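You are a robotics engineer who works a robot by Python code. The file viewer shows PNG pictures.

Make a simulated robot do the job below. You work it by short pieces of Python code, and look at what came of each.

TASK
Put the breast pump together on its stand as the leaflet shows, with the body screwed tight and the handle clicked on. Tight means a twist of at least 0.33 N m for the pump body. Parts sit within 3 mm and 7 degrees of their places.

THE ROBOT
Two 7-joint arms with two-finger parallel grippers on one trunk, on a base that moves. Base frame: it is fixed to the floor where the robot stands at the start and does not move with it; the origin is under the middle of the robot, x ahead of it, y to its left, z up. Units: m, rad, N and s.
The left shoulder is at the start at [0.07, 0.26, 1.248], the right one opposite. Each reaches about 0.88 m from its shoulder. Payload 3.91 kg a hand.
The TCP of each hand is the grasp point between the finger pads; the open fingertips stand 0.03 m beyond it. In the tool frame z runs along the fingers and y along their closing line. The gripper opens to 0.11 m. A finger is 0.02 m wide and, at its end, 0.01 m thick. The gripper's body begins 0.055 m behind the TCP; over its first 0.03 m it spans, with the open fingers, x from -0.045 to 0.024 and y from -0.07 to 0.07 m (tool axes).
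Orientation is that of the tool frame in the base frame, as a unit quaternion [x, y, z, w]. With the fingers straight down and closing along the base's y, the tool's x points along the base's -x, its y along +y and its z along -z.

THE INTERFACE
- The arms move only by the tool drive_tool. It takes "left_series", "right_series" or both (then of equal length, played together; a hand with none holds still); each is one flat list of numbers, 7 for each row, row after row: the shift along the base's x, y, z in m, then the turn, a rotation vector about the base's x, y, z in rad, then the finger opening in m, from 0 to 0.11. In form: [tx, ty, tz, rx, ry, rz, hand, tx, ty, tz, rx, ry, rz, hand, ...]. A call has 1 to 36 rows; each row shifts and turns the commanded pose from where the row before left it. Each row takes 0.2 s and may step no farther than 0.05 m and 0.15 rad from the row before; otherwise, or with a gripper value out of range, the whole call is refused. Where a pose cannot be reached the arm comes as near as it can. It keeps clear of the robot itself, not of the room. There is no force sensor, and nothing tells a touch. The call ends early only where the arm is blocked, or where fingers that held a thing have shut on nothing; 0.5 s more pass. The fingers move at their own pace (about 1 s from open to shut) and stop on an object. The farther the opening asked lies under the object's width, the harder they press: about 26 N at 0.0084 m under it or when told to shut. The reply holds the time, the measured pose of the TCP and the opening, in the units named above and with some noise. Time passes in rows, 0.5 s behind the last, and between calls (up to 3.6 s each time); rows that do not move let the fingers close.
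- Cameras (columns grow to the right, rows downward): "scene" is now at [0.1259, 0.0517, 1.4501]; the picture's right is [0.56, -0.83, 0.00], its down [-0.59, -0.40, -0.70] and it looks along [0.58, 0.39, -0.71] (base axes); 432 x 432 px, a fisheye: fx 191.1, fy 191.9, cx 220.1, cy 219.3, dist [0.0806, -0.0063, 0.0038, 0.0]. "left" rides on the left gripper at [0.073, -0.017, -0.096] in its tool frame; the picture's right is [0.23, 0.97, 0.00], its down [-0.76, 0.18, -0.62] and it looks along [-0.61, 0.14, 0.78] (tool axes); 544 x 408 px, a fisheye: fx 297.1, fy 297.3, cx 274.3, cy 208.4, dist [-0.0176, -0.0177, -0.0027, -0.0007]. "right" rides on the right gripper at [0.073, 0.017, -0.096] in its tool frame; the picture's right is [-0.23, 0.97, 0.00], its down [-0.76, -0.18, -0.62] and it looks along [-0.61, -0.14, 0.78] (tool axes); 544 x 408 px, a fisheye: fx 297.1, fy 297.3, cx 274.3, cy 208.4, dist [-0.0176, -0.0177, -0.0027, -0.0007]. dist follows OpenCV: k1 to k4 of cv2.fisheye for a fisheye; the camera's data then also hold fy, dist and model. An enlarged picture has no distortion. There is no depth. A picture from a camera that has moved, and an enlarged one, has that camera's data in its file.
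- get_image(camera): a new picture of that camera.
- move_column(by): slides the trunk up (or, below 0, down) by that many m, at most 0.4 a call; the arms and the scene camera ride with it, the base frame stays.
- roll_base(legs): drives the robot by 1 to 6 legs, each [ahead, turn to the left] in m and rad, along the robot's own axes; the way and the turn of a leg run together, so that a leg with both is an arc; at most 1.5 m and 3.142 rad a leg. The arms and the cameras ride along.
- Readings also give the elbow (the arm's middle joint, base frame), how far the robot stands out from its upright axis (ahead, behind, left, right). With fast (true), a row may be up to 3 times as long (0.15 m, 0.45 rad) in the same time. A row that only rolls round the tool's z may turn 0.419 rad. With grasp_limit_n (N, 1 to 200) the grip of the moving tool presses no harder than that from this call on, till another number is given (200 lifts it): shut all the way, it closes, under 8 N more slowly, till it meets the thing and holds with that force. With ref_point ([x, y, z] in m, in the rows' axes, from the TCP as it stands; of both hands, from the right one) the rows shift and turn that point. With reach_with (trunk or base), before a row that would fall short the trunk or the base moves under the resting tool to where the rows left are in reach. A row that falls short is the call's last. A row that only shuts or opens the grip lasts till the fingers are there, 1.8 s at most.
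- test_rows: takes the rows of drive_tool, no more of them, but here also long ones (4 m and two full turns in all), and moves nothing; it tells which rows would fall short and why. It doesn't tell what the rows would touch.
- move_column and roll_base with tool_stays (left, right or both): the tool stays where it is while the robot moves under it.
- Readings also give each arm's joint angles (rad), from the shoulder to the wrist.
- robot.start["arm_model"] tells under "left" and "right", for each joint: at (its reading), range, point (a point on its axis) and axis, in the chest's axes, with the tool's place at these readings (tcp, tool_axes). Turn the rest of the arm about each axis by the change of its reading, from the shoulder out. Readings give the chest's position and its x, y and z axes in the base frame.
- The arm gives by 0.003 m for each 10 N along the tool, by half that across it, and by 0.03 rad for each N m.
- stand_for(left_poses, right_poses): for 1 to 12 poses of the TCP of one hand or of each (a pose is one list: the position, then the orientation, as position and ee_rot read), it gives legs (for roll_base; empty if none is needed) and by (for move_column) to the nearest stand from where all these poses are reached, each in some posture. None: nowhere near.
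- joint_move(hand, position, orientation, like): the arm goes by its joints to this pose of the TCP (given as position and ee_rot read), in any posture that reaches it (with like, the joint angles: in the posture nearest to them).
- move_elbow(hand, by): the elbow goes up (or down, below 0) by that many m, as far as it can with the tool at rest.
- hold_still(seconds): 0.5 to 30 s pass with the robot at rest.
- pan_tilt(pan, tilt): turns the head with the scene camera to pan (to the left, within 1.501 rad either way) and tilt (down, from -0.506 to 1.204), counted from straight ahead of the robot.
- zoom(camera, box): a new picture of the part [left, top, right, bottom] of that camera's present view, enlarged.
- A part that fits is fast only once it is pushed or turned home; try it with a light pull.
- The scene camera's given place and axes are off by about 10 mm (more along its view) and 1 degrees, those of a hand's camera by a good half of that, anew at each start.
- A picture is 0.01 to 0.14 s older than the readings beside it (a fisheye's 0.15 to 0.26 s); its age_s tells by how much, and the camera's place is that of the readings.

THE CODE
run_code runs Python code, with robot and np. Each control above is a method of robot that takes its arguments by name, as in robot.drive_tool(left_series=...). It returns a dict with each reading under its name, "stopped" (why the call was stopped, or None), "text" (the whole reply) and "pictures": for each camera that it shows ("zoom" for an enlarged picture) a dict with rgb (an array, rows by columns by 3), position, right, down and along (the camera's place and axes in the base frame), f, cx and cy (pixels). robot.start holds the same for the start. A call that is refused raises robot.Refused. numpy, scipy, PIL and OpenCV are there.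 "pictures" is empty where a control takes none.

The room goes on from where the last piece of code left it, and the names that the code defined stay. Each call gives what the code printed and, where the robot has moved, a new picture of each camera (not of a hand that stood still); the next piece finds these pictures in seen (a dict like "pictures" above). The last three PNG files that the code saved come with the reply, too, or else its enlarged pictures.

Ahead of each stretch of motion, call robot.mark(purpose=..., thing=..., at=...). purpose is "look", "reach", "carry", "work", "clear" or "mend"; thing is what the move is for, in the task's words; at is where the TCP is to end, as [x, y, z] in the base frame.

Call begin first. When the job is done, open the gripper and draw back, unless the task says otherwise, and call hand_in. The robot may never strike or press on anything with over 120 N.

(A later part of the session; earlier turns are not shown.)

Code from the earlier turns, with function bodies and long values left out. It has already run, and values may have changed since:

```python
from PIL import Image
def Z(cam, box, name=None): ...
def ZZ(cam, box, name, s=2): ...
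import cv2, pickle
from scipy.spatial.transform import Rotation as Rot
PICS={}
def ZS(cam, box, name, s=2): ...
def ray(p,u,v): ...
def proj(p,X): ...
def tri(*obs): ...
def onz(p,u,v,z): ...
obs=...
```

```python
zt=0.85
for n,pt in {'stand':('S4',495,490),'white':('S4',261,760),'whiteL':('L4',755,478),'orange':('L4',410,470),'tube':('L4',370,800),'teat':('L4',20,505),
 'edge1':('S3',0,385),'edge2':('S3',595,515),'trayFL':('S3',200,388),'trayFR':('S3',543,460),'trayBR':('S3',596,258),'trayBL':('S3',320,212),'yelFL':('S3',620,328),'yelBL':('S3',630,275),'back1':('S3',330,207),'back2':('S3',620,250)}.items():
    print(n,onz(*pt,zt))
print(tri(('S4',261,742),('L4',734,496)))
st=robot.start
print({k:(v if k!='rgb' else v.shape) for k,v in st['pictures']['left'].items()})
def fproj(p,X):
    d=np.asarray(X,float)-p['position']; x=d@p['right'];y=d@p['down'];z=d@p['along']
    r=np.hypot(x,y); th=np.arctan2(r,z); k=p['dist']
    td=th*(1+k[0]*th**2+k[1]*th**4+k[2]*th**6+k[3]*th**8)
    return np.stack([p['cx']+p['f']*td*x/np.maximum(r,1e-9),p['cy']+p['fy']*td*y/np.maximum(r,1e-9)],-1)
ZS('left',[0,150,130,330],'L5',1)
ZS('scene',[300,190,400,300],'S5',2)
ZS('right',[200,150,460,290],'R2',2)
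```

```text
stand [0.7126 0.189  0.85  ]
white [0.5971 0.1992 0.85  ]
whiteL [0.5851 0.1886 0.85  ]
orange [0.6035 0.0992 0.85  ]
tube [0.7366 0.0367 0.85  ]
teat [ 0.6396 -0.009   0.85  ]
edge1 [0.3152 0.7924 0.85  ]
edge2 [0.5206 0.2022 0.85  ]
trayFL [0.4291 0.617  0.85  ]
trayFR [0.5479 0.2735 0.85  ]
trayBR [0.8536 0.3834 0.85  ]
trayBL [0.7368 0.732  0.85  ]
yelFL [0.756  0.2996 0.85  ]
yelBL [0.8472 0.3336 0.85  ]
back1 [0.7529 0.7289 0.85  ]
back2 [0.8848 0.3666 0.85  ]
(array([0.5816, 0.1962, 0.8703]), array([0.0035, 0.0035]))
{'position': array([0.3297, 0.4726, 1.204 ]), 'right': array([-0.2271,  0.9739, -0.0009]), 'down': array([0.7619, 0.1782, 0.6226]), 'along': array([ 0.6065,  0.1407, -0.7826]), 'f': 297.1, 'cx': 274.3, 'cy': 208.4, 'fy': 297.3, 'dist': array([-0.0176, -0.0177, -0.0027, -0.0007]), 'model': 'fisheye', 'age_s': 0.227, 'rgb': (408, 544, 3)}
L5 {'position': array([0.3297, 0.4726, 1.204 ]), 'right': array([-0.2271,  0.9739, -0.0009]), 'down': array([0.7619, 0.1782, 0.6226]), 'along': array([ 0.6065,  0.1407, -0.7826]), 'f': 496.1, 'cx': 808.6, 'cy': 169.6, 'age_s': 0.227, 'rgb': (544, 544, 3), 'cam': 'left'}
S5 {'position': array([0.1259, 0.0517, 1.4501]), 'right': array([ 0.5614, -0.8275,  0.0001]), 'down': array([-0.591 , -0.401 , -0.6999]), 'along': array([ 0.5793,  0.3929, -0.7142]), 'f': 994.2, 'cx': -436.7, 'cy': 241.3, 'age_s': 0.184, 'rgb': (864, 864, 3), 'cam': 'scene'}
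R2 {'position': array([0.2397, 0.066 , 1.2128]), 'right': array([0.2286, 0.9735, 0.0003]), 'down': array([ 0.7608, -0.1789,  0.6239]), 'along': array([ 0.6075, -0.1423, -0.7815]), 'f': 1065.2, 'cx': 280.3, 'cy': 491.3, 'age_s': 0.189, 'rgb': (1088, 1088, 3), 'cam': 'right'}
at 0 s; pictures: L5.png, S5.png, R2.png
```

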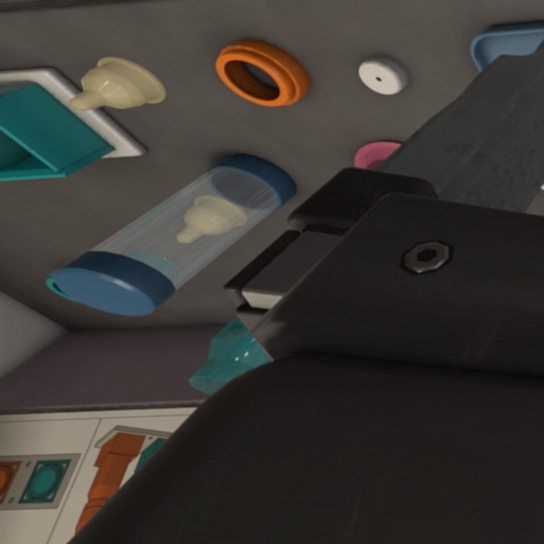

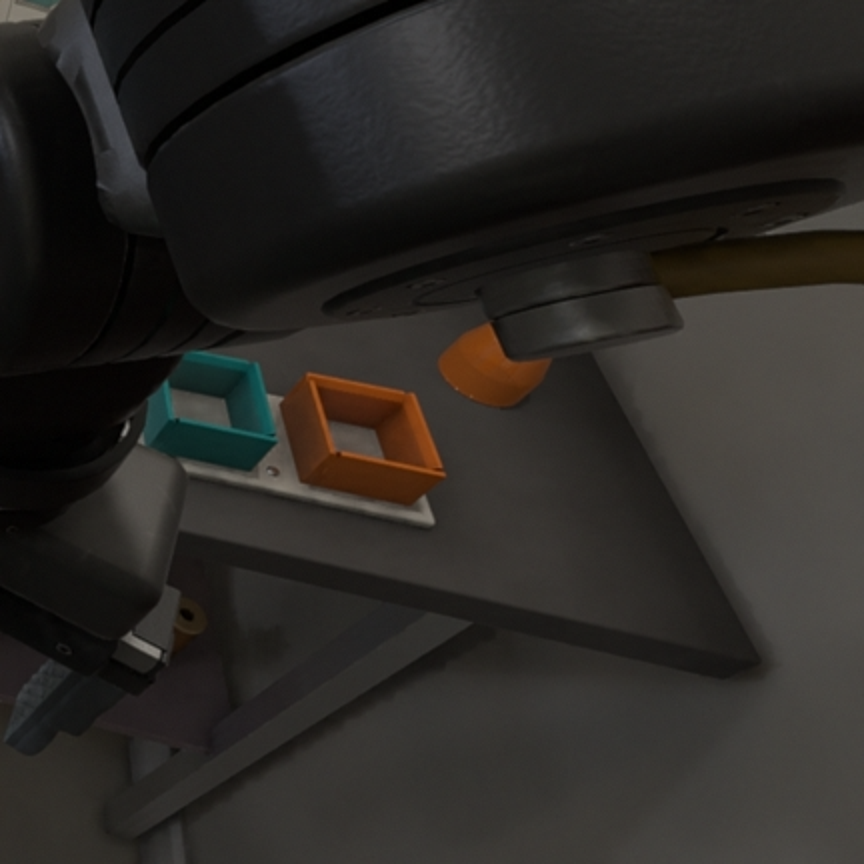

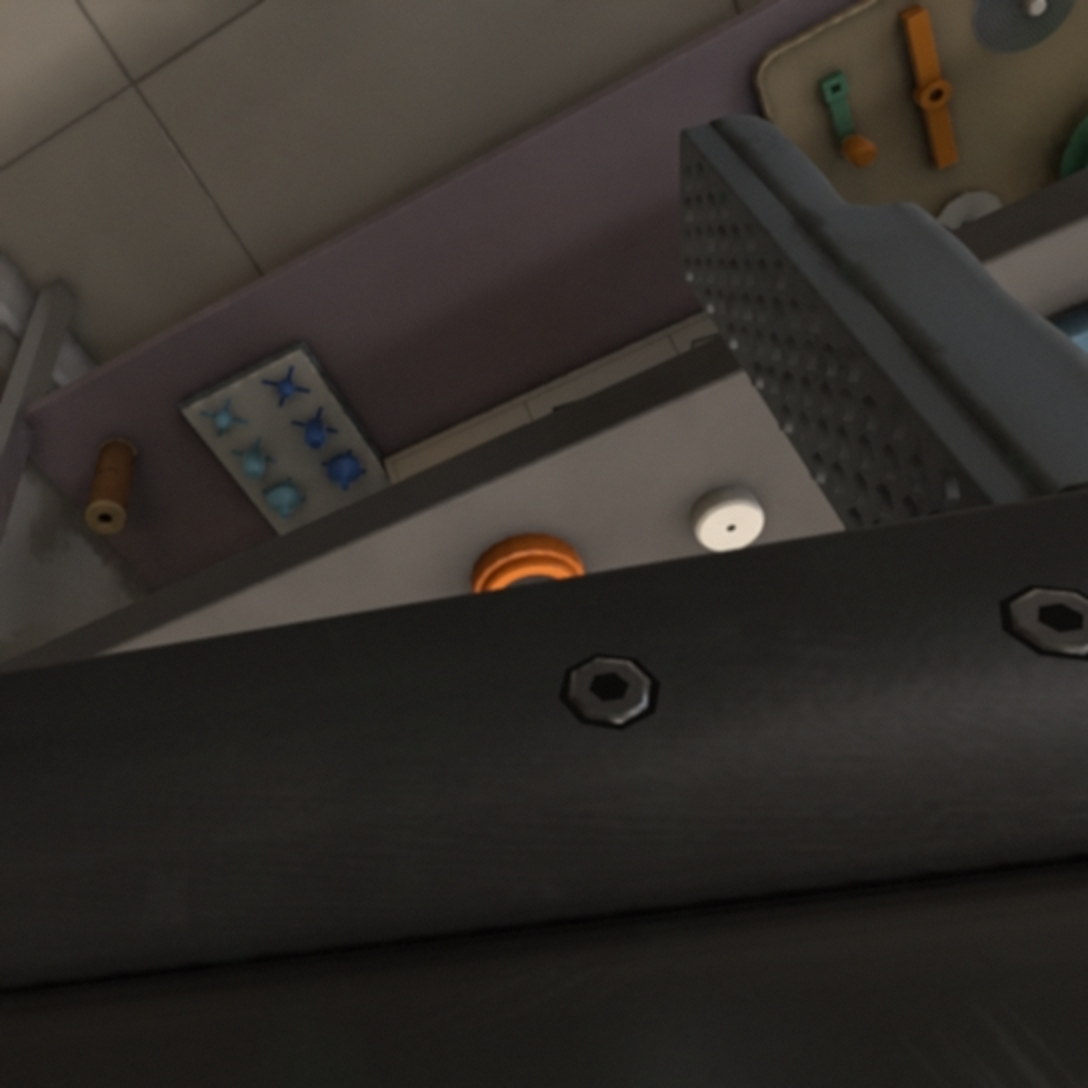

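```python
from scipy.optimize import least_squares
from scipy.ndimage import map_coordinates, gaussian_filter
def ell_edges(name, pts, w=6, n=120, arcs=None, it=3, minmag=1.5):
    """refine an ellipse from >=5 rough points; returns edge points"""
    img=PICS[name]['rgb'].astype(float); img=np.stack([gaussian_filter(img[...,c],1.0) for c in range(3)],-1)
    P=np.array(pts,np.float32)
    for k in range(it):
        (cx,cy),(a,b),ang=cv2.fitEllipseDirect(P); a/=2;b/=2;ang=np.radians(ang)
        t=np.linspace(0,2*np.pi,n,endpoint=False); R=np.array([[np.cos(ang),-np.sin(ang)],[np.sin(ang),np.cos(ang)]])
        E=np.c_[a*np.cos(t),b*np.sin(t)]@R.T+[cx,cy]; N=np.c_[b*np.cos(t),a*np.sin(t)]@R.T; N/=np.linalg.norm(N,axis=1)[:,None]
        ww=w if k==0 else max(2.5,w/2); s=np.arange(-ww,ww+.01,0.25); out=[]
        for e,nn in zip(E,N):
            if arcs is not None:
                th=np.degrees(np.arctan2(-(e[1]-cy),e[0]-cx))%360
                if not any(((th-a0)%360)<=((a1-a0)%360) for a0,a1 in arcs): continue
            q=e+s[:,None]*nn
            if q.min()<1 or q[:,0].max()>img.shape[1]-2 or q[:,1].max()>img.shape[0]-2: continue
            pr=np.stack([map_coordinates(img[...,c],[q[:,1],q[:,0]],order=1) for c in range(3)],-1)
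            g=np.linalg.norm(gaussian_filter(np.gradient(pr,axis=0),(3,0),mode='nearest'),axis=1)*4
            i=g.argmax()
            if 0<i<len(s)-1 and g[i]>minmag: out.append(q[i])
        P=np.array(out,np.float32)
        for _ in range(3):
            (cx,cy),(a,b),an=cv2.fitEllipseDirect(P); an=np.radians(an); R=np.array([[np.cos(an),-np.sin(an)],[np.sin(an),np.cos(an)]])
            Q=(P-[cx,cy])@R; r=(np.hypot(Q[:,0]/(a/2),Q[:,1]/(b/2))-1)*np.linalg.norm(Q,axis=1)
            P=P[np.abs(r)<max(0.6,2.5*np.median(np.abs(r))*1.48)]
    return P.astype(float)
def circ_on_z(name,P,z):
    X=np.array([onz(name,u,v,z) for u,v in P])[:,:2]
    A=np.c_[2*X,np.ones(len(X))]; s=np.linalg.lstsq(A,(X**2).sum(1),rcond=None)[0]; r=np.sqrt(s[2]+s[0]**2+s[1]**2)
    return s[:2],r,np.std(np.linalg.norm(X-s[:2],axis=1)-r)
EDG={}
def addE(feat,name,pts,**k):
    P=ell_edges(name,pts,**k); EDG[(feat,name)]=P; return P
addE('sh_rim','L1',[(591,412),(800,229),(1009,415),(680,568),(930,558),(660,275)],arcs=[(295,240)])
addE('sh_top','L1',[(725,625),(790,680),(856,625),(790,572),(745,665),(838,664)],arcs=[(170,10)],w=4)
addE('dia_out','L1',[(136,365),(250,260),(405,390),(290,498),(180,455),(360,298)])
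addE('dia_in','L1',[(164,365),(255,287),(377,390),(290,475),(200,440),(345,320)])
addE('val_disc','L1',[(628,870),(735,787),(846,875),(740,954),(660,928),(815,815)])
addE('cu_rim','L2',[(175,805),(365,669),(550,795),(250,908),(480,900),(235,712)],arcs=[(300,240)])
addE('bo_top','L2',[(537,700),(700,572),(844,665),(670,794),(600,598),(790,755)])
addE('bo_bot','L2',[(434,295),(605,155),(735,230),(480,205),(680,175),(580,404)],arcs=[(20,180)])
for (f,n),P in EDG.items():
    print(f,len(P))
    for z in {'sh_rim':[.85],'sh_top':[.91,.915,.92],'dia_out':[.868,.872],'dia_in':[.87],'val_disc':[.875,.88],'cu_rim':[.852],'bo_top':[.955,.96,.965],'bo_bot':[.85]}[f]:
        print('   ',z,circ_on_z(n,P,z))
def fray(p,u,v):
    x=(u-p['cx'])/p['f'];y=(v-p['cy'])/p['fy'];td=np.hypot(x,y);k=p['dist'];th=td
    for _ in range(20): th=td/(1+k[0]*th**2+k[1]*th**4+k[2]*th**6+k[3]*th**8)
    d=p['along']*np.cos(th)+np.sin(th)*(p['right']*x+p['down']*y)/td
    return p['position'],d
for cam,pts in (('right',[(175,5),(200,20),(235,26),(270,19),(298,2)]),('scene',[(205,350),(230,351),(250,363),(264,387)])):
    for z in (0.15,0.3):
        print(cam,z,[ (lambda o,d:(o+d*(z-o[2])/d[2])[:2].round(3))(*fray(st['pictures'][cam],*q)) for q in pts])
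```

```text
sh_rim 101
    0.85 (array([0.5289, 0.5043]), np.float64(0.03670203440276653), np.float64(0.00021234575868909024))
sh_top 66
    0.91 (array([0.5294, 0.5046]), np.float64(0.010187369577987947), np.float64(0.00011385855766058974))
    0.915 (array([0.526, 0.504]), np.float64(0.010014114993331042), np.float64(0.00011192218763236021))
    0.92 (array([0.5226, 0.5035]), np.float64(0.00984086040867629), np.float64(0.00010998581760413892))
dia_out 120
    0.868 (array([0.5307, 0.4171]), np.float64(0.021566066539739467), np.float64(4.357481687095049e-05))
    0.872 (array([0.5283, 0.4178]), np.float64(0.02130932765235174), np.float64(4.305606905105676e-05))
dia_in 120
    0.87 (array([0.5295, 0.4174]), np.float64(0.017043024059483488), np.float64(3.701049294146381e-05))
val_disc 120
    0.875 (array([0.611 , 0.5101]), np.float64(0.020333911467984505), np.float64(4.2104321247459287e-05))
    0.88 (array([0.6067, 0.5095]), np.float64(0.02002488545783774), np.float64(4.146443794582971e-05))
cu_rim 105
    0.852 (array([0.672 , 0.5999]), np.float64(0.03680747148524789), np.float64(4.249133426145416e-05))
bo_top 110
    0.955 (array([0.5394, 0.5989]), np.float64(0.020344728437522233), np.float64(6.660268318277788e-05))
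    0.96 (array([0.5352, 0.5964]), np.float64(0.019936199754033903), np.float64(6.52652799060204e-05))
    0.965 (array([0.531 , 0.5939]), np.float64(0.019527671070556106), np.float64(6.392787662925438e-05))
bo_bot 52
    0.85 (array([0.5456, 0.6026]), np.float64(0.026110582133500166), np.float64(2.5619835791827142e-05))
right 0.15 [array([ 0.112, -0.256]), array([ 0.201, -0.187]), array([ 0.261, -0.076]), array([0.267, 0.045]), array([0.225, 0.151])]
right 0.3 [array([ 0.13 , -0.211]), array([ 0.206, -0.151]), array([ 0.258, -0.056]), array([0.263, 0.048]), array([0.227, 0.139])]
scene 0.15 [array([0.199, 0.213]), array([0.281, 0.083]), array([ 0.283, -0.059]), array([ 0.201, -0.205])]
scene 0.3 [array([0.19 , 0.195]), array([0.263, 0.079]), array([ 0.265, -0.047]), array([ 0.192, -0.175])]
at 0 s; pictures: none, as the robot has not moved
```

```python
AM=robot.start['arm_model']
def rodr(a,t):
    K=np.array([[0,-a[2],a[1]],[a[2],0,-a[0]],[-a[1],a[0],0]]); return np.eye(3)+np.sin(t)*K+(1-np.cos(t))*K@K
for h in AM:
    m=AM[h]; m['_ax']=np.array(m['axis'])/np.linalg.norm(m['axis'],axis=1)[:,None]; m['_pt']=np.array(m['point']); m['_R']=Rot.from_matrix(np.array(m['tool_axes']).T).as_matrix(); m['_rg']=np.array(m['range'])
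def fk(h,q):
    m=AM[h]; R=np.eye(3);t=np.zeros(3);pts=[];axs=[]
    for i in range(7):
        p=m['_pt'][i]; pts.append(R@p+t); axs.append(R@m['_ax'][i])
        Ri=rodr(m['_ax'][i],q[i]-m['at'][i]); t=R@(p-Ri@p)+t; R=R@Ri
    return R@np.array(m['tcp'])+t,R@m['_R'],np.array(pts),np.array(axs)
def ik(h,p,R,q0,it=60,center=0.15):
    rg=AM[h]['_rg']; q=np.array(q0,float); mid=rg.mean(1); hw=(rg[:,1]-rg[:,0])/2
    for k in range(it):
        P,RR,pts,axs=fk(h,q)
        e=np.r_[p-P,0.3*Rot.from_matrix(R@RR.T).as_rotvec()]
        J=np.r_[np.cross(axs,P-pts).T,0.3*axs.T]
        Ji=J.T@np.linalg.inv(J@J.T+1e-4*np.eye(6))
        dq=Ji@e
        if k<it-8: dq+=(np.eye(7)-Ji@J)@(-center*((q-mid)/hw)**5*3)
        n=np.abs(dq).max()
        if n>0.3: dq*=0.3/n
        q=np.clip(q+dq,rg[:,0],rg[:,1])
    return q,np.linalg.norm(e),np.min(np.minimum(q-rg[:,0],rg[:,1]-q))
def unit(v): v=np.array(v,float); return v/np.linalg.norm(v)
def TR(z,x):
    z=unit(z); x=np.array(x,float); x=unit(x-z*(x@z)); return np.c_[x,np.cross(z,x),z]
def dirv(az,el=0): az,el=np.radians([az,el]); return np.array([np.cos(az)*np.cos(el),np.sin(az)*np.cos(el),np.sin(el)])
def DOWN(yaw): return TR([0,0,-1],-dirv(yaw))
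Q0={h:np.array(st[h+'_joint angles']) for h in ('left','right')}
def chk(h,p,R,chest,q0=None):
    q,e,m=ik(h,np.array(p)-chest,R,Q0[h] if q0 is None else q0)
    pts=fk(h,q)[2]
    return 'e%.3f m%.2f q%s elbow%s'%(e,m,np.round(q,2),np.round(pts[3]+chest,2))
S=np.array([.72,-.06,0])
for chest in (np.array([.19,-.04,1.25]),np.array([.19,-.04,1.35])):
    print(chest)
    for n,h,p,R in [('bottle','left',[.715,.39,.94],DOWN(0)),('cush','left',[.83,.345,.91],DOWN(0)),('dia','left',[.64,.22,.91],DOWN(0)),
      ('stand b','left',S+[0,0,.95],DOWN(0)),('stand body','left',S+[0,0,1.03],DOWN(0)),('stand hi','left',S+[0,0,1.12],DOWN(-90)),
      ('hold','right',S+[0,0,.92],TR(dirv(30,-20),[0,0,1])),('holdL','left',S+[0,0,.92],TR(dirv(-55,-20),[0,0,1])),
      ('shield','right',S+[0,0,1.04]-0.085*dirv(45),TR(dirv(45,-40),[0,0,1])),
      ('handle','left',S+[0.03,0.03,1.05],TR(dirv(-45,-20),[0,0,1]))]:
        print(n,chk(h,p,R,chest))
```

```text
[ 0.19 -0.04  1.25]
bottle e0.000 m0.02 q[-1.13  2.42  0.52  1.67 -0.81  0.26  2.44] elbow[0.54 0.46 1.35]
cush e0.137 m0.00 q[-1.15  2.57  0.55  1.2  -0.73  0.5   2.43] elbow[0.57 0.41 1.36]
dia e0.058 m0.00 q[-1.15  2.57  0.69  2.06 -0.81 -0.04  2.98] elbow[0.57 0.41 1.36]
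stand b e0.310 m0.00 q[-1.15  2.57  1.22  1.78 -1.17  0.07  3.  ] elbow[0.57 0.4  1.38]
stand body e0.271 m0.00 q[-1.15  2.57  1.32  1.75 -1.27  0.2   3.  ] elbow[0.57 0.4  1.38]
stand hi e0.282 m0.00 q[-1.08  2.57  1.24  1.7  -1.16  0.44  1.71] elbow[0.56 0.4  1.4 ]
hold e0.000 m0.55 q[ 0.85  0.46 -1.72  1.97  0.69 -0.9  -2.4 ] elbow[ 0.52 -0.44  1.01]
holdL e0.618 m0.00 q[-1.15  2.57  1.13  2.51  0.68 -1.67  3.  ] elbow[0.57 0.4  1.37]
shield e0.000 m0.12 q[ 1.5   0.64 -1.6   2.39 -0.93 -0.75 -0.89] elbow[ 0.58 -0.5   1.23]
handle e0.869 m0.00 q[-1.07  2.57  1.11  2.22 -0.99 -0.93  3.  ] elbow[0.56 0.4  1.4 ]
[ 0.19 -0.04  1.35]
bottle e0.106 m0.00 q[-1.15  2.54  0.33  1.58 -0.48  0.21  2.53] elbow[0.56 0.43 1.45]
cush e0.246 m0.00 q[-1.15  2.57  0.46  1.19 -0.51  0.42  2.52] elbow[0.57 0.41 1.46]
dia e0.173 m0.00 q[-1.15  2.57  0.53  1.96 -0.58 -0.17  2.94] elbow[0.57 0.41 1.46]
stand b e0.379 m0.00 q[-1.15  2.57  1.11  1.8  -1.07 -0.09  3.  ] elbow[0.57 0.4  1.47]
stand body e0.322 m0.00 q[-1.15  2.57  1.2   1.79 -1.15  0.04  3.  ] elbow[0.57 0.4  1.48]
stand hi e0.300 m0.00 q[-1.15  2.57  1.17  1.75 -1.09  0.25  1.75] elbow[0.57 0.4  1.47]
hold e0.000 m0.64 q[ 0.71  0.41 -1.74  1.68  0.71 -0.65 -2.36] elbow[ 0.49 -0.42  1.07]
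holdL e0.631 m0.00 q[-1.15  2.57  0.6   2.51  1.47 -0.43 -3.  ] elbow[0.57 0.41 1.46]
shield e0.000 m0.27 q[ 0.93  0.68 -1.29  2.24 -0.75 -0.86 -1.5 ] elbow[ 0.52 -0.52  1.17]
handle e0.555 m0.00 q[-1.15  2.57  0.99  2.38  0.88 -1.47  3.  ] elbow[0.57 0.4  1.47]
at 0 s; pictures: none, as the robot has not moved
```

```python
QN={'left':np.array([1.2,0.8,-1.7,1.9,0,0,0.]),'right':np.array([1.2,0.8,-1.7,1.9,0,0,0.])}
for h in QN: 
    P,R,pts,_=fk(h,QN[h]); print(h,P,R.T,pts[3])
def best(h,p,R,chest):
    res=[]
    for q7 in (-2,0,2):
        q0=QN[h].copy(); q0[6]=q7
        q,e,m=ik(h,np.array(p)-chest,R,q0); res.append((e*20-m,q,e,m))
    _,q,e,m=min(res,key=lambda r:r[0]); return q,e,m
def chk(h,p,R,chest):
    q,e,m=best(h,p,R,chest); pts=fk(h,q)[2]
    return 'e%.3f m%.2f q%s elbow%s'%(e,m,np.round(q,2),np.round(pts[3]+chest,2))
for chest in (np.array([.19,-.04,1.25]),np.array([.19,-.04,1.35])):
    print(chest)
    for n,h,p,R in [('bottle','left',[.715,.39,.94],DOWN(0)),('cush','left',[.83,.345,.91],DOWN(0)),('dia','left',[.64,.22,.91],DOWN(0)),
      ('stand b','left',S+[0,0,.95],DOWN(0)),('stand body','left',S+[0,0,1.03],DOWN(0)),('stand hi','left',S+[0,0,1.12],DOWN(-90)),
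      ('hold','right',S+[0,0,.92],TR(dirv(30,-20),[0,0,1])),('holdL','left',S+[0,0,.92],TR(dirv(-55,-20),[0,0,1])),
      ('shield','right',S+[0,0,1.04]-0.085*dirv(45),TR(dirv(45,-40),[0,0,1])),
      ('handle','left',S+[0.03,0.03,1.05],TR(dirv(-45,-20),[0,0,1]))]:
        print(n,chk(h,p,R,chest))
```

```text
left [ 0.5463  0.0815 -0.2561] [[ 0.8139  0.4555 -0.3607]
 [ 0.4452 -0.0901  0.8909]
 [ 0.3733 -0.8857 -0.2762]] [ 0.3346  0.5098 -0.107 ]
right [ 0.5465 -0.082  -0.2562] [[ 0.8139 -0.4552 -0.3611]
 [-0.4454 -0.0896 -0.8909]
 [ 0.3732  0.8858 -0.2757]] [ 0.3347 -0.5105 -0.1073]
[ 0.19 -0.04  1.25]
bottle e0.000 m0.18 q[ 1.69  0.9  -1.95  1.59 -1.29  0.07  2.25] elbow[0.52 0.5  1.27]
cush e0.000 m0.18 q[ 1.55  0.52 -1.91  0.91 -1.28  0.2   1.99] elbow[0.6  0.38 1.23]
dia e0.000 m0.10 q[ 1.61  0.67 -1.94  2.03 -1.25 -0.11  2.91] elbow[0.58 0.43 1.25]
stand b e0.000 m0.04 q[ 1.62 -0.09 -1.81  1.29 -1.35  0.12  2.96] elbow[0.63 0.15 1.26]
stand body e0.000 m0.01 q[ 2.07 -0.19 -2.29  1.48 -0.78  0.56 -2.99] elbow[0.59 0.12 1.41]
stand hi e0.000 m0.28 q[ 2.11 -0.12 -2.01  1.39 -1.16  0.62  1.52] elbow[0.59 0.15 1.43]
hold e0.000 m0.55 q[ 0.85  0.46 -1.72  1.97  0.69 -0.9  -2.4 ] elbow[ 0.52 -0.44  1.01]
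holdL e0.000 m0.66 q[ 0.89  0.52 -1.52  1.86  0.03 -0.46 -2.13] elbow[0.53 0.38 1.03]
shield e0.000 m0.12 q[ 1.5   0.64 -1.6   2.39 -0.93 -0.75 -0.89] elbow[ 0.58 -0.5   1.23]
handle e0.000 m0.44 q[ 1.04  0.56 -1.28  2.07 -0.34 -0.77 -1.78] elbow[0.56 0.39 1.09]
[ 0.19 -0.04  1.35]
bottle e0.000 m0.25 q[ 1.37  0.87 -1.76  1.43 -1.21 -0.08  2.13] elbow[0.52 0.49 1.29]
cush e0.000 m0.24 q[ 1.31  0.4  -1.74  0.54 -1.22  0.1   1.75] elbow[0.61 0.34 1.25]
dia e0.000 m0.23 q[ 1.29  0.65 -1.8   1.82 -1.24 -0.31  2.71] elbow[0.56 0.43 1.26]
stand b e0.000 m0.10 q[ 1.36 -0.11 -1.71  1.08 -1.37 -0.13  2.77] elbow[0.62 0.15 1.27]
stand body e0.000 m0.07 q[ 1.57 -0.1  -1.8   1.26 -1.36  0.07  2.93] elbow[0.63 0.15 1.34]
stand hi e0.000 m0.29 q[ 1.89 -0.11 -1.99  1.4  -1.17  0.38  1.52] elbow[0.62 0.15 1.45]
hold e0.000 m0.64 q[ 0.71  0.41 -1.74  1.68  0.71 -0.65 -2.36] elbow[ 0.49 -0.42  1.07]
holdL e0.000 m0.78 q[ 0.8   0.44 -1.66  1.59  0.22 -0.25 -2.22] elbow[0.51 0.35 1.1 ]
shield e0.000 m0.27 q[ 0.93  0.68 -1.29  2.24 -0.75 -0.86 -1.5 ] elbow[ 0.52 -0.52  1.17]
handle e0.000 m0.60 q[ 0.92  0.55 -1.49  1.91  0.06 -0.63 -2.07] elbow[0.53 0.39 1.15]
at 0 s; pictures: none, as the robot has not moved
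```

```python
def tri2(rays):
    A=np.zeros((3,3));b=np.zeros(3);R=[]
    for o,d in rays:
        M=np.eye(3)-np.outer(d,d); A+=M;b+=M@o;R.append((o,M))
    X=np.linalg.solve(A,b); return X,np.array([np.linalg.norm(M@(X-o)) for o,M in R])
print('shelf corner',tri(('R2',25,412),('L4',510,178)))
print('tray under',tri(('R1',82,124),('S3',367,547)))
P0=st['pictures']
for cam,q in (('right',(165,105)),('right',(80,10)),('right',(10,320)),('scene',(317,362)),('scene',(312,410)),('scene',(420,315))):
    o,d=fray(P0[cam],*q); print(cam,q,[(o+d*(z-o[2])/d[2]).round(2) for z in (0,0.4,0.8)])
print(tri2([fray(P0['right'],165,105),fray(P0['scene'],317,362)]))
Image.fromarray(np.clip(P0['scene']['rgb']*1.6,0,255).astype(np.uint8)).resize((1080,1080),Image.BICUBIC).save('a.png')
Image.fromarray(np.clip(P0['right']['rgb']*1.6,0,255).astype(np.uint8)).resize((1088,816),Image.BICUBIC).save('b.png')
for q in [(20,135),(150,92),(300,76),(450,82),(530,98)]:
    o,d=fray(P0['left'],*q); X=o+d*(0.83-o[2])/d[2]; print(X, X@dirv(19.3))
a=onz('L1',0,105,.858);b=onz('L1',1087,15,.858);print(np.degrees(np.arctan2(*(b-a)[[1,0]]))-90)
```

```text
shelf corner (array([ 0.7915, -0.335 ,  0.3005]), array([0.0046, 0.0046]))
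tray under (array([0.6551, 0.6787, 0.1827]), array([0.0071, 0.0071]))
right (165, 105) [array([ 0.5 , -0.49,  0.  ]), array([ 0.42, -0.31,  0.4 ]), array([ 0.33, -0.12,  0.8 ])]
right (80, 10) [array([-0.11, -0.74,  0.  ]), array([ 0.  , -0.47,  0.4 ]), array([ 0.12, -0.21,  0.8 ])]
right (10, 320) [array([ 2.49, -4.98,  0.  ]), array([ 1.75, -3.32,  0.4 ]), array([ 1.01, -1.65,  0.8 ])]
scene (317, 362) [array([ 0.53, -0.49,  0.  ]), array([ 0.42, -0.34,  0.4 ]), array([ 0.31, -0.19,  0.8 ])]
scene (312, 410) [array([ 0.22, -0.6 ,  0.  ]), array([ 0.19, -0.42,  0.4 ]), array([ 0.17, -0.24,  0.8 ])]
scene (420, 315) [array([ 1.32, -1.41,  0.  ]), array([ 0.99, -1.  ,  0.4 ]), array([ 0.66, -0.6 ,  0.8 ])]
(array([ 0.475 , -0.4225,  0.1688]), array([0.0106, 0.0106]))
[0.5584 0.0466 0.83  ] 0.5423878536716238
[0.4622 0.3307 0.83  ] 0.5454916340801302
[0.4053 0.523  0.83  ] 0.5553874318560746
[0.3405 0.73   0.83  ] 0.5626862453166142
[0.2837 0.9125 0.83  ] 0.5693744058191823
17.945972702169442
at 0 s; pictures: a.png, b.png
```

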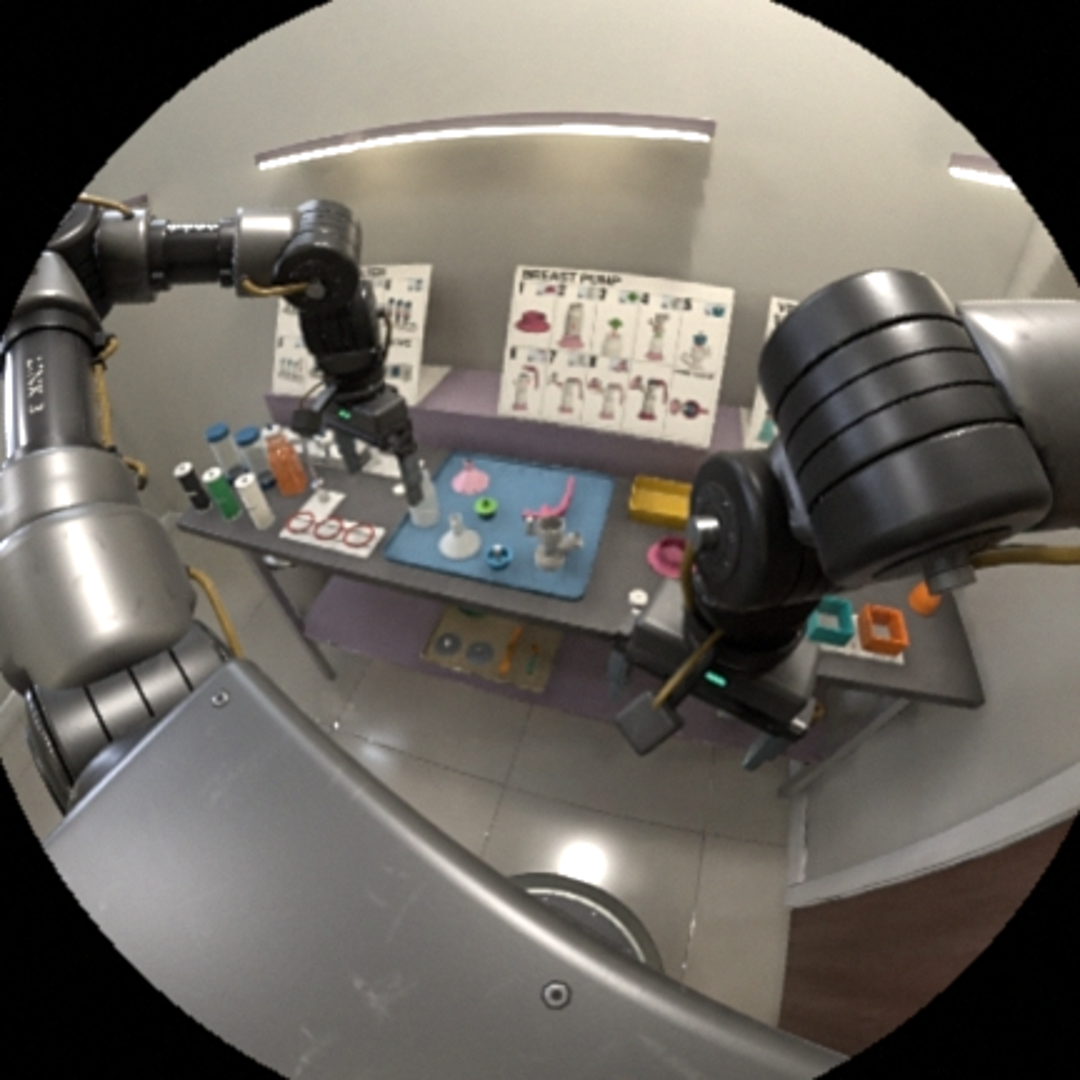

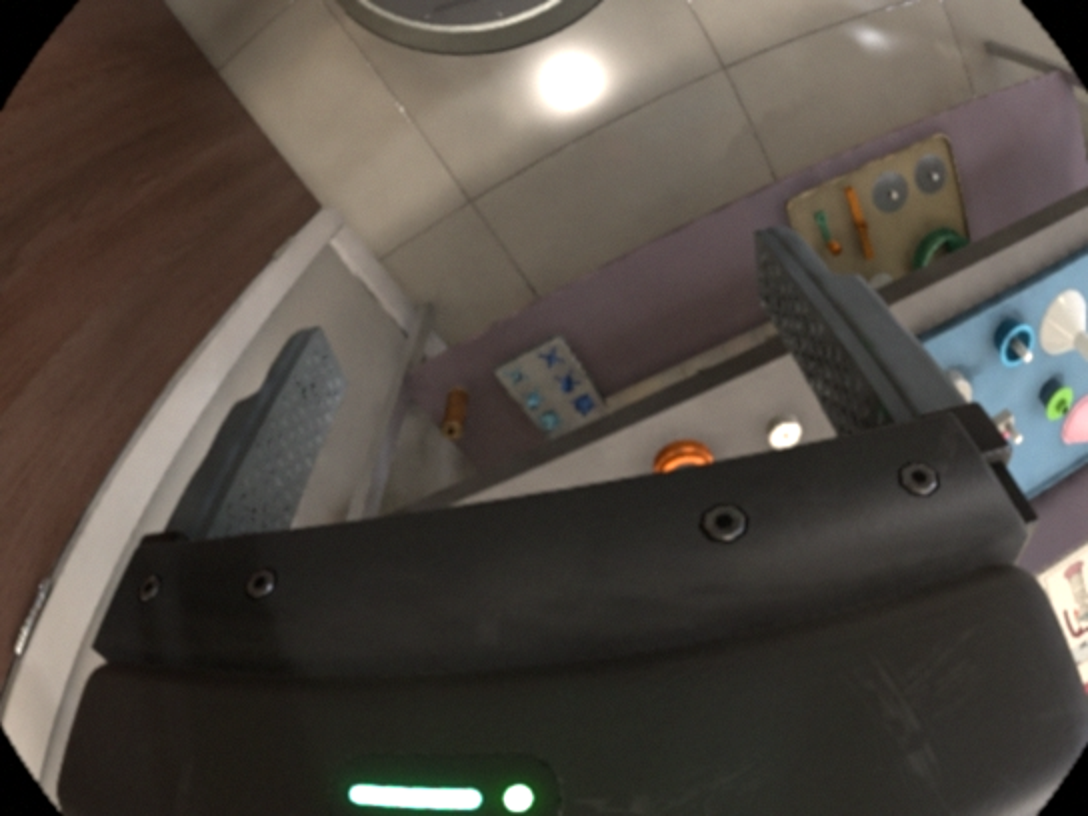

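```python
LAST={}
def show(r,j=True):
    global LAST
    LAST=r
    print('t',r.get('time_s'),'stopped:',r['stopped'])
    for h in ('left','right'):
        print(' ',h,np.array(r[h+'_position']),np.array(r[h+'_ee_rot']),'open',r[h+'_opening'], *( ['q',r[h+'_joint angles'],'elb',r[h+'_elbow']] if j else []))
    print('  chest',r['chest position'],'base',r['robot x, y, heading'])
    return r
robot.mark(purpose='reach',thing='bottle',at=[0.546,0.603,0.95])
r=show(robot.roll_base(legs=[[0,0.31],[0.21,0]]))
r=show(robot.move_column(by=0.07))
print(r['text'])
```

```text
t 2.8 stopped: None
  left [0.423  0.6512 1.1102] [-0.158  0.987  0.001  0.001] open 0.1098 q [-0.405, 2.149, 0.337, 2.042, -1.201, 0.405, 2.334] elb [0.1886, 0.6641, 1.4348]
  right [0.4741 0.207  1.1174] [-0.158  0.987  0.     0.001] open 0.1101 q [2.143, -0.143, -1.609, 2.082, -1.168, 0.428, -2.41] elb [0.6134, 0.0164, 1.4463]
  chest [0.1934, 0.062, 1.2475] base [0.1944, 0.0668, 0.319]
t 4.2 stopped: None
  left [0.4242 0.6542 1.178 ] [-0.158  0.988  0.    -0.001] open 0.1098 q [-0.405, 2.147, 0.337, 2.044, -1.201, 0.403, 2.334] elb [0.1893, 0.6634, 1.5059]
  right [0.4783 0.207  1.1839] [-0.158  0.987  0.    -0.001] open 0.1101 q [2.14, -0.143, -1.611, 2.082, -1.168, 0.424, -2.41] elb [0.6105, 0.0159, 1.5157]
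  chest [0.1948, 0.0647, 1.3185] base [0.1943, 0.0668, 0.319]
time_s: 4.2
left_position: [0.4242, 0.6542, 1.178]
left_ee_rot: [-0.158, 0.988, 0.0, -0.001]
left_opening: 0.1098
left_joint angles: [-0.405, 2.147, 0.337, 2.044, -1.201, 0.403, 2.334]
left_elbow: [0.1893, 0.6634, 1.5059]
right_position: [0.4783, 0.207, 1.1839]
right_ee_rot: [-0.158, 0.987, 0.0, -0.001]
right_opening: 0.1101
right_joint angles: [2.14, -0.143, -1.611, 2.082, -1.168, 0.424, -2.41]
right_elbow: [0.6105, 0.0159, 1.5157]
trunk travel left (down, up): [-0.828, 0.112]
robot x, y, heading: [0.1943, 0.0668, 0.319]
stands out: [0.467, 0.284, 0.656, 0.324]
chest position: [0.1948, 0.0647, 1.3185]
chest axes: [[0.9502, 0.3116, -0.0005], [-0.3116, 0.9502, -0.0004], [0.0004, 0.0005, 1.0]]
head pan, tilt: [0.597, 0.796]
at 4 s; pictures: scene, right, left
```

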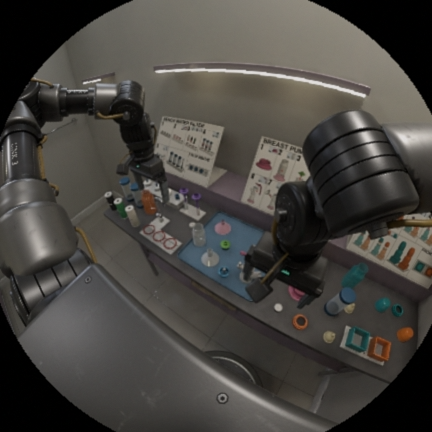

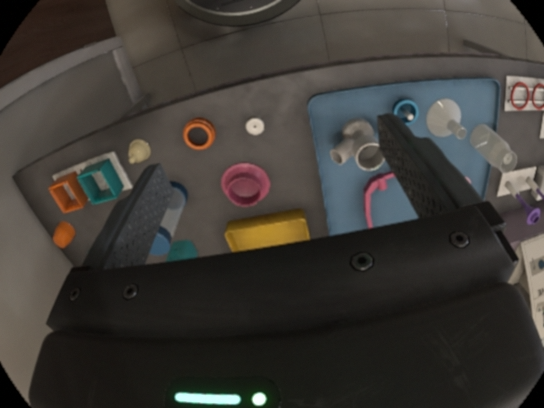

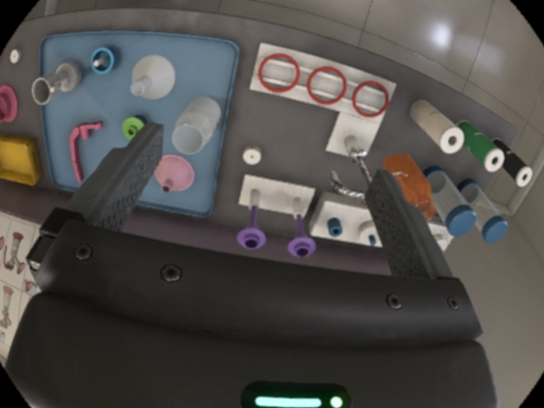

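```python
def pose(r,h): return np.array(r[h+'_position']),Rot.from_quat(r[h+'_ee_rot']).as_matrix()
for i in range(4):
    g=robot.get_image(camera='right')
    p=g['pictures']['right']
    print([k for k in g if k not in('pictures','text')] if i==0 else '', g.get('time_s'),g.get('right_position'),p['position'],p['along'],p['right'])
print(g['text'])
for h in ('left','right'):
    for rr,p in ((st,st['pictures'][h]),(r,seen[h])):
        P,R=pose(rr,h); print(h,R.T@(p['position']-P),R.T@p['right'],R.T@p['along'])
ZS('right',[205,145,285,225],'R3')
ZS('right',[315,105,405,195],'R4')
ZS('left',[55,105,145,195],'L6')
```

```text
['stopped', 'taken'] None None [0.4039 0.2    1.2807] [ 0.6197  0.0545 -0.783 ] [-0.087   0.9962  0.0005]
 None None [0.4039 0.2    1.2807] [ 0.6197  0.0545 -0.783 ] [-0.087   0.9962  0.0005]
 None None [0.4039 0.2    1.2807] [ 0.6197  0.0545 -0.783 ] [-0.087   0.9962  0.0005]
 None None [0.4039 0.2    1.2807] [ 0.6197  0.0545 -0.783 ] [-0.087   0.9962  0.0005]
taken
left [ 0.0736 -0.0157 -0.0949] [0.2271 0.9739 0.0009] [-0.6065  0.1407  0.7826]
left [ 0.072  -0.0189 -0.095 ] [0.2259 0.9741 0.0028] [-0.6067  0.1385  0.7827]
right [ 0.0741  0.0171 -0.0967] [-0.2286  0.9735  0.0016] [-0.6075 -0.1439  0.7812]
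right [ 0.0731  0.0166 -0.0967] [-0.2283  0.9736 -0.0006] [-0.6073 -0.1419  0.7818]
R3 {'position': array([0.4039, 0.2   , 1.2807]), 'right': array([-0.087 ,  0.9962,  0.0005]), 'down': array([0.78  , 0.0677, 0.6221]), 'along': array([ 0.6197,  0.0545, -0.783 ]), 'f': 3907.6, 'cx': 945.5, 'cy': 864.5, 'age_s': 0.218, 'rgb': (1088, 1088, 3), 'cam': 'right'}
R4 {'position': array([0.4039, 0.2   , 1.2807]), 'right': array([-0.087 ,  0.9962,  0.0005]), 'down': array([0.78  , 0.0677, 0.6221]), 'along': array([ 0.6197,  0.0545, -0.783 ]), 'f': 3026.2, 'cx': -417.1, 'cy': 1208.1, 'age_s': 0.218, 'rgb': (1088, 1088, 3), 'cam': 'right'}
L6 {'position': array([0.3619, 0.6138, 1.2731]), 'right': array([-0.5184,  0.8551, -0.002 ]), 'down': array([0.6696, 0.4075, 0.6209]), 'along': array([ 0.5317,  0.3206, -0.7839]), 'f': 2051.8, 'cx': 2047.6999999999998, 'cy': 1075.7, 'age_s': 0.255, 'rgb': (1088, 1088, 3), 'cam': 'left'}
at 4 s; pictures: R3.png, R4.png, L6.png
```

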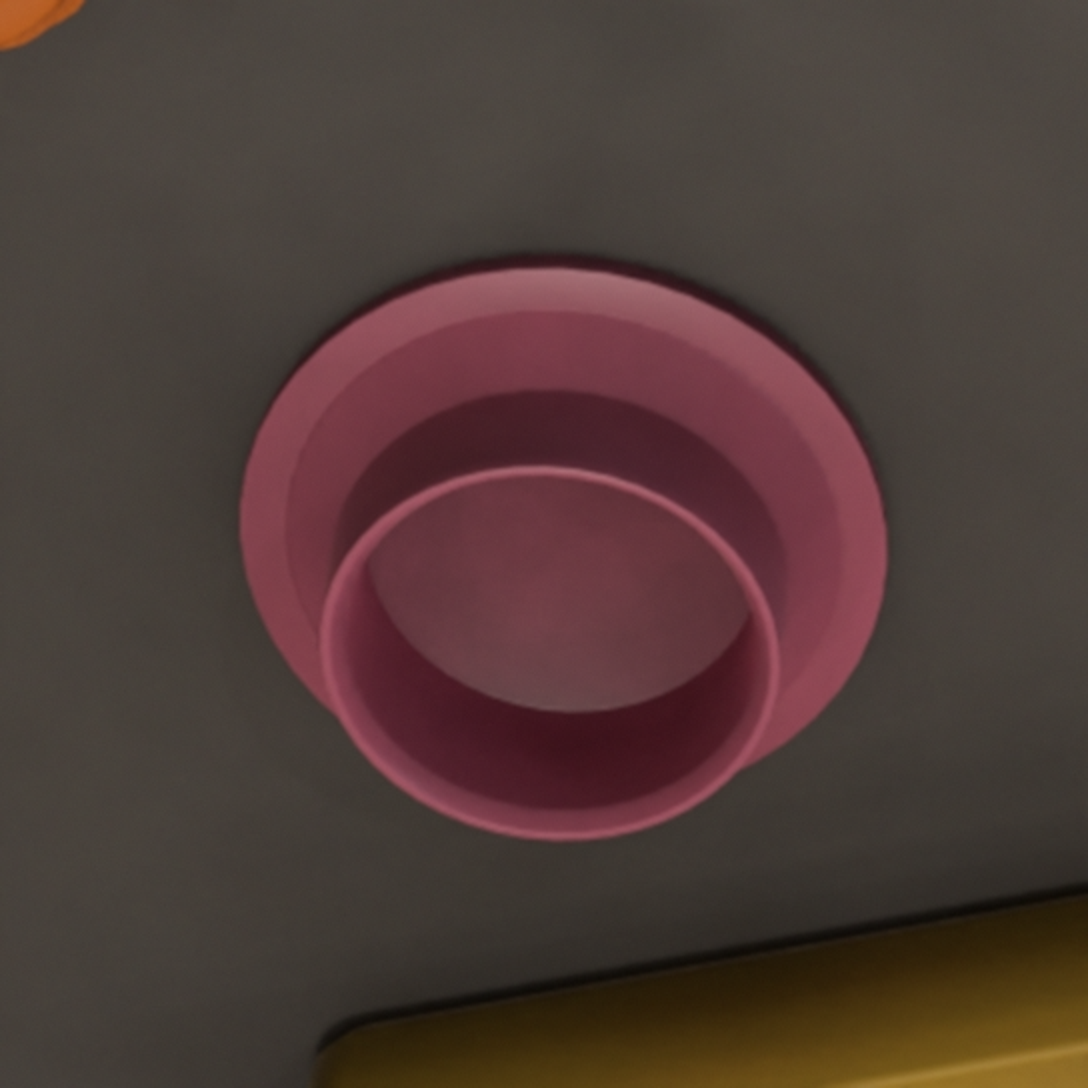

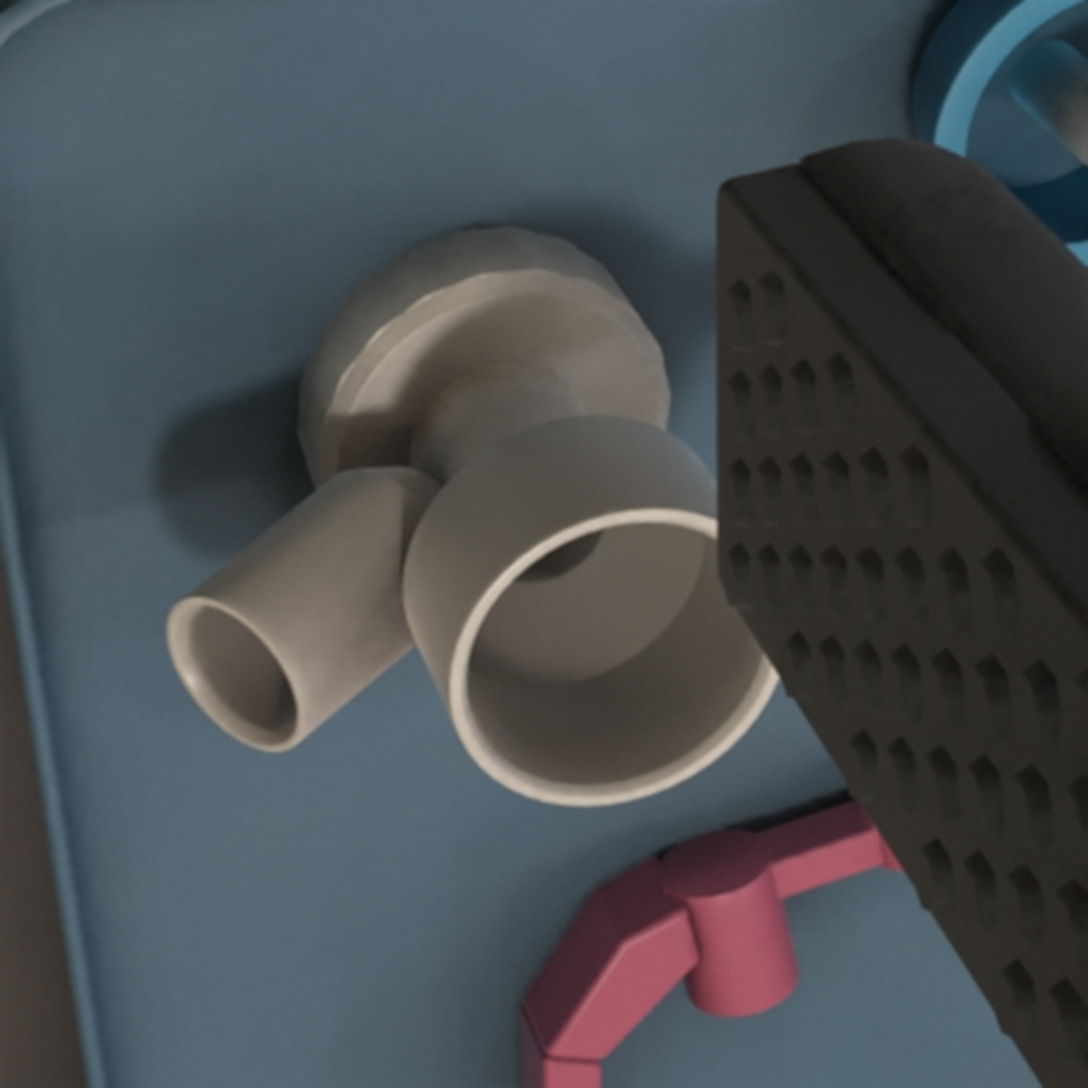

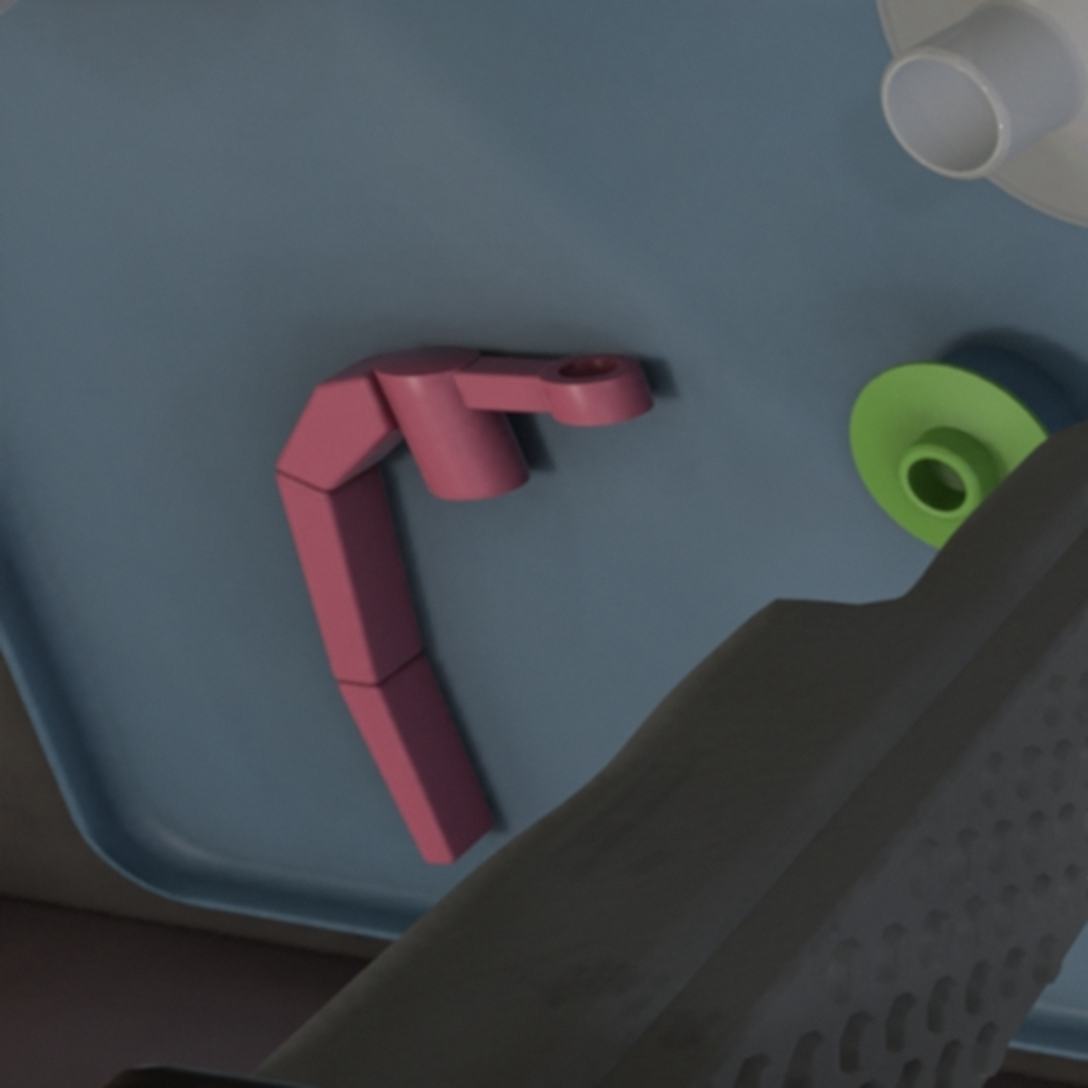

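```python
CAL={c:np.zeros(6) for c in ('left','right','scene')}   # shift (cam axes), rotvec (cam axes)
def campose(p,cal=None):
    if isinstance(p,str): p=PICS[p]
    if '_R' not in p: p['_R']=Rot.from_matrix(np.c_[p['right'],p['down'],p['along']]).as_matrix()
    c=(CAL if cal is None else cal)[p['cam']]
    return p['position']+p['_R']@c[:3], p['_R']@Rot.from_rotvec(c[3:]).as_matrix()
def rays(p,P,cal=None):
    if isinstance(p,str): p=PICS[p]
    o,R=campose(p,cal); P=np.atleast_2d(P).astype(float)
    d=np.c_[(P[:,0]-p['cx'])/p['f'],(P[:,1]-p['cy'])/p['f'],np.ones(len(P))]@R.T
    return o,d/np.linalg.norm(d,axis=1)[:,None]
def ray(p,u,v):
    o,d=rays(p,[[u,v]]); return o,d[0]
def proj(p,X):
    if isinstance(p,str): p=PICS[p]
    o,R=campose(p); d=(np.asarray(X,float)-o)@R
    if 'dist' in p:
        r=np.hypot(d[...,0],d[...,1]); th=np.arctan2(r,d[...,2]); k=p['dist']; td=th*(1+k[0]*th**2+k[1]*th**4+k[2]*th**6+k[3]*th**8)/np.maximum(r,1e-9)
        return np.stack([p['cx']+p['f']*td*d[...,0],p['cy']+p['fy']*td*d[...,1]],-1)
    return np.stack([p['cx']+p['f']*d[...,0]/d[...,2],p['cy']+p['f']*d[...,1]/d[...,2]],-1)
def cur(cam):
    p=dict(robot.get_image(camera=cam)['pictures'][cam]); p['cam']=cam; return p
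def ZQ(cam,box,name,s=2,save=False):
    p=Z(cam,box); im=Image.fromarray(p['rgb']); im=im.resize((im.width*s,im.height*s),Image.BICUBIC)
    q=dict(p); q['f']=p['f']*s; q['cx']=(p['cx']+.5)*s-.5; q['cy']=(p['cy']+.5)*s-.5; q['rgb']=np.array(im); q['cam']=cam; PICS[name]=q
    if save: Image.fromarray(np.clip(q['rgb']*1.35,0,255).astype(np.uint8)).save(name+'.png')
    return q
def ZAT(cam,X,rad,name,save=False,c=None):
    c=c or cur(cam); uv=proj(c,X); h=max(c['f']*rad/np.linalg.norm(np.array(X)-c['position']),12)
    H,W=c['rgb'].shape[:2]; h=min(h,H/2-1)
    u=np.clip(uv[0],h,W-h);v=np.clip(uv[1],h,H-h)
    return ZQ(cam,[int(round(u-h)),int(round(v-h)),int(round(u+h)),int(round(v+h))],name,save=save)
def circle(c,r,n=(0,0,1),N=120):
    n=unit(n); a=unit(np.cross(n,[0.3,0.9,0.1])); b=np.cross(n,a); t=np.linspace(0,2*np.pi,N,endpoint=False)
    return np.array(c)+r*(np.cos(t)[:,None]*a+np.sin(t)[:,None]*b)
def coarse(name,E,S=80,scales=(1,)):
    img=PICS[name]['rgb'].astype(np.float32); g=cv2.GaussianBlur(img,(0,0),2.5)
    gx=cv2.Sobel(g,cv2.CV_32F,1,0); gy=cv2.Sobel(g,cv2.CV_32F,0,1); pad=S+400
    gx=np.pad(gx,((pad,pad),(pad,pad),(0,0))); gy=np.pad(gy,((pad,pad),(pad,pad),(0,0)))
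    T=np.roll(E,-1,0)-np.roll(E,1,0); N=np.c_[T[:,1],-T[:,0]]; N/=np.linalg.norm(N,axis=1)[:,None]; bestv=None
    for sc in scales:
        Es=(E-E.mean(0))*sc+E.mean(0); acc=np.zeros((2*S+1,2*S+1))
        for e,n in zip(np.round(Es).astype(int)+pad,N):
            sl=(slice(e[1]-S,e[1]+S+1),slice(e[0]-S,e[0]+S+1))
            acc+=np.sqrt(np.linalg.norm(gx[sl]*n[0]+gy[sl]*n[1],axis=-1))
        j,i=np.unravel_index(acc.argmax(),acc.shape)
        if bestv is None or acc.max()>bestv[0]: bestv=(acc.max(),Es+[i-S,j-S])
    return bestv[1]
FE={'dia_in':[.5295,.4174,.87,.01704],'val_disc':[.611,.510,.875,.0203],'cu_rim':[.672,.5999,.852,.0368],'sh_rim':[.5289,.5043,.85,.0367]}
def sheet(keys,fn='sheet.png',cols=4,sz=360):
    ims=[]
    for f,n in keys:
        im=np.clip(PICS[n]['rgb']*1.3,0,255).astype(np.uint8).copy(); P=EDG[(f,n)]
        c=(P.min(0)+P.max(0))/2; h=(P.max(0)-P.min(0)).max()*0.7+10; k=sz/(2*h)
        im=cv2.warpAffine(im,np.array([[k,0,sz/2-k*c[0]],[0,k,sz/2-k*c[1]]]),(sz,sz),flags=cv2.INTER_LINEAR)
        for q in (P-c)*k+sz/2: cv2.circle(im,(int(round(q[0])),int(round(q[1]))),1,(255,255,0),-1)
        cv2.putText(im,f+' '+n,(3,14),0,0.5,(255,255,255),1); ims.append(im)
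    while len(ims)%cols: ims.append(np.zeros_like(ims[0]))
    Image.fromarray(np.vstack([np.hstack(ims[i:i+cols]) for i in range(0,len(ims),cols)])).save(fn)
def autoE(f,name,S=80,arcs=None,w=6,scales=(.98,1,1.02)):
    F=FE[f]; E=proj(name,circle(F[:3],F[3]))
    if S: E=coarse(name,E,S,scales)
    return addE(f,name,E,arcs=arcs,w=w)
keys=[]
for cam,fs in (('left',['dia_in','sh_rim','cu_rim']),('right',['dia_in','sh_rim']),('scene',['dia_in','val_disc','cu_rim','sh_rim'])):
    c=cur(cam)
    for f in fs:
        n=cam[0]+'1_'+f; ZAT(cam,FE[f][:3],FE[f][3]+0.03,n,c=c); autoE(f,n,S=110); keys.append((f,n))
for f,n in (('val_disc','L6'),('dia_in','R1'),('val_disc','R1'),('dia_in','S2'),('val_disc','S2'),('cu_rim','S1'),('sh_rim','S1')):
    autoE(f,n); keys.append((f,n))
sheet(keys)
ims=[]
for cam in ('left','right','scene'):
    ims.append(cv2.resize(ZAT(cam,[.59,.194,.86],0.03,cam[0]+'1_w1')['rgb'],(544,544)))
Image.fromarray(np.hstack(ims)).save('b.png')
```

```text
at 4 s; pictures: sheet.png, b.png
```

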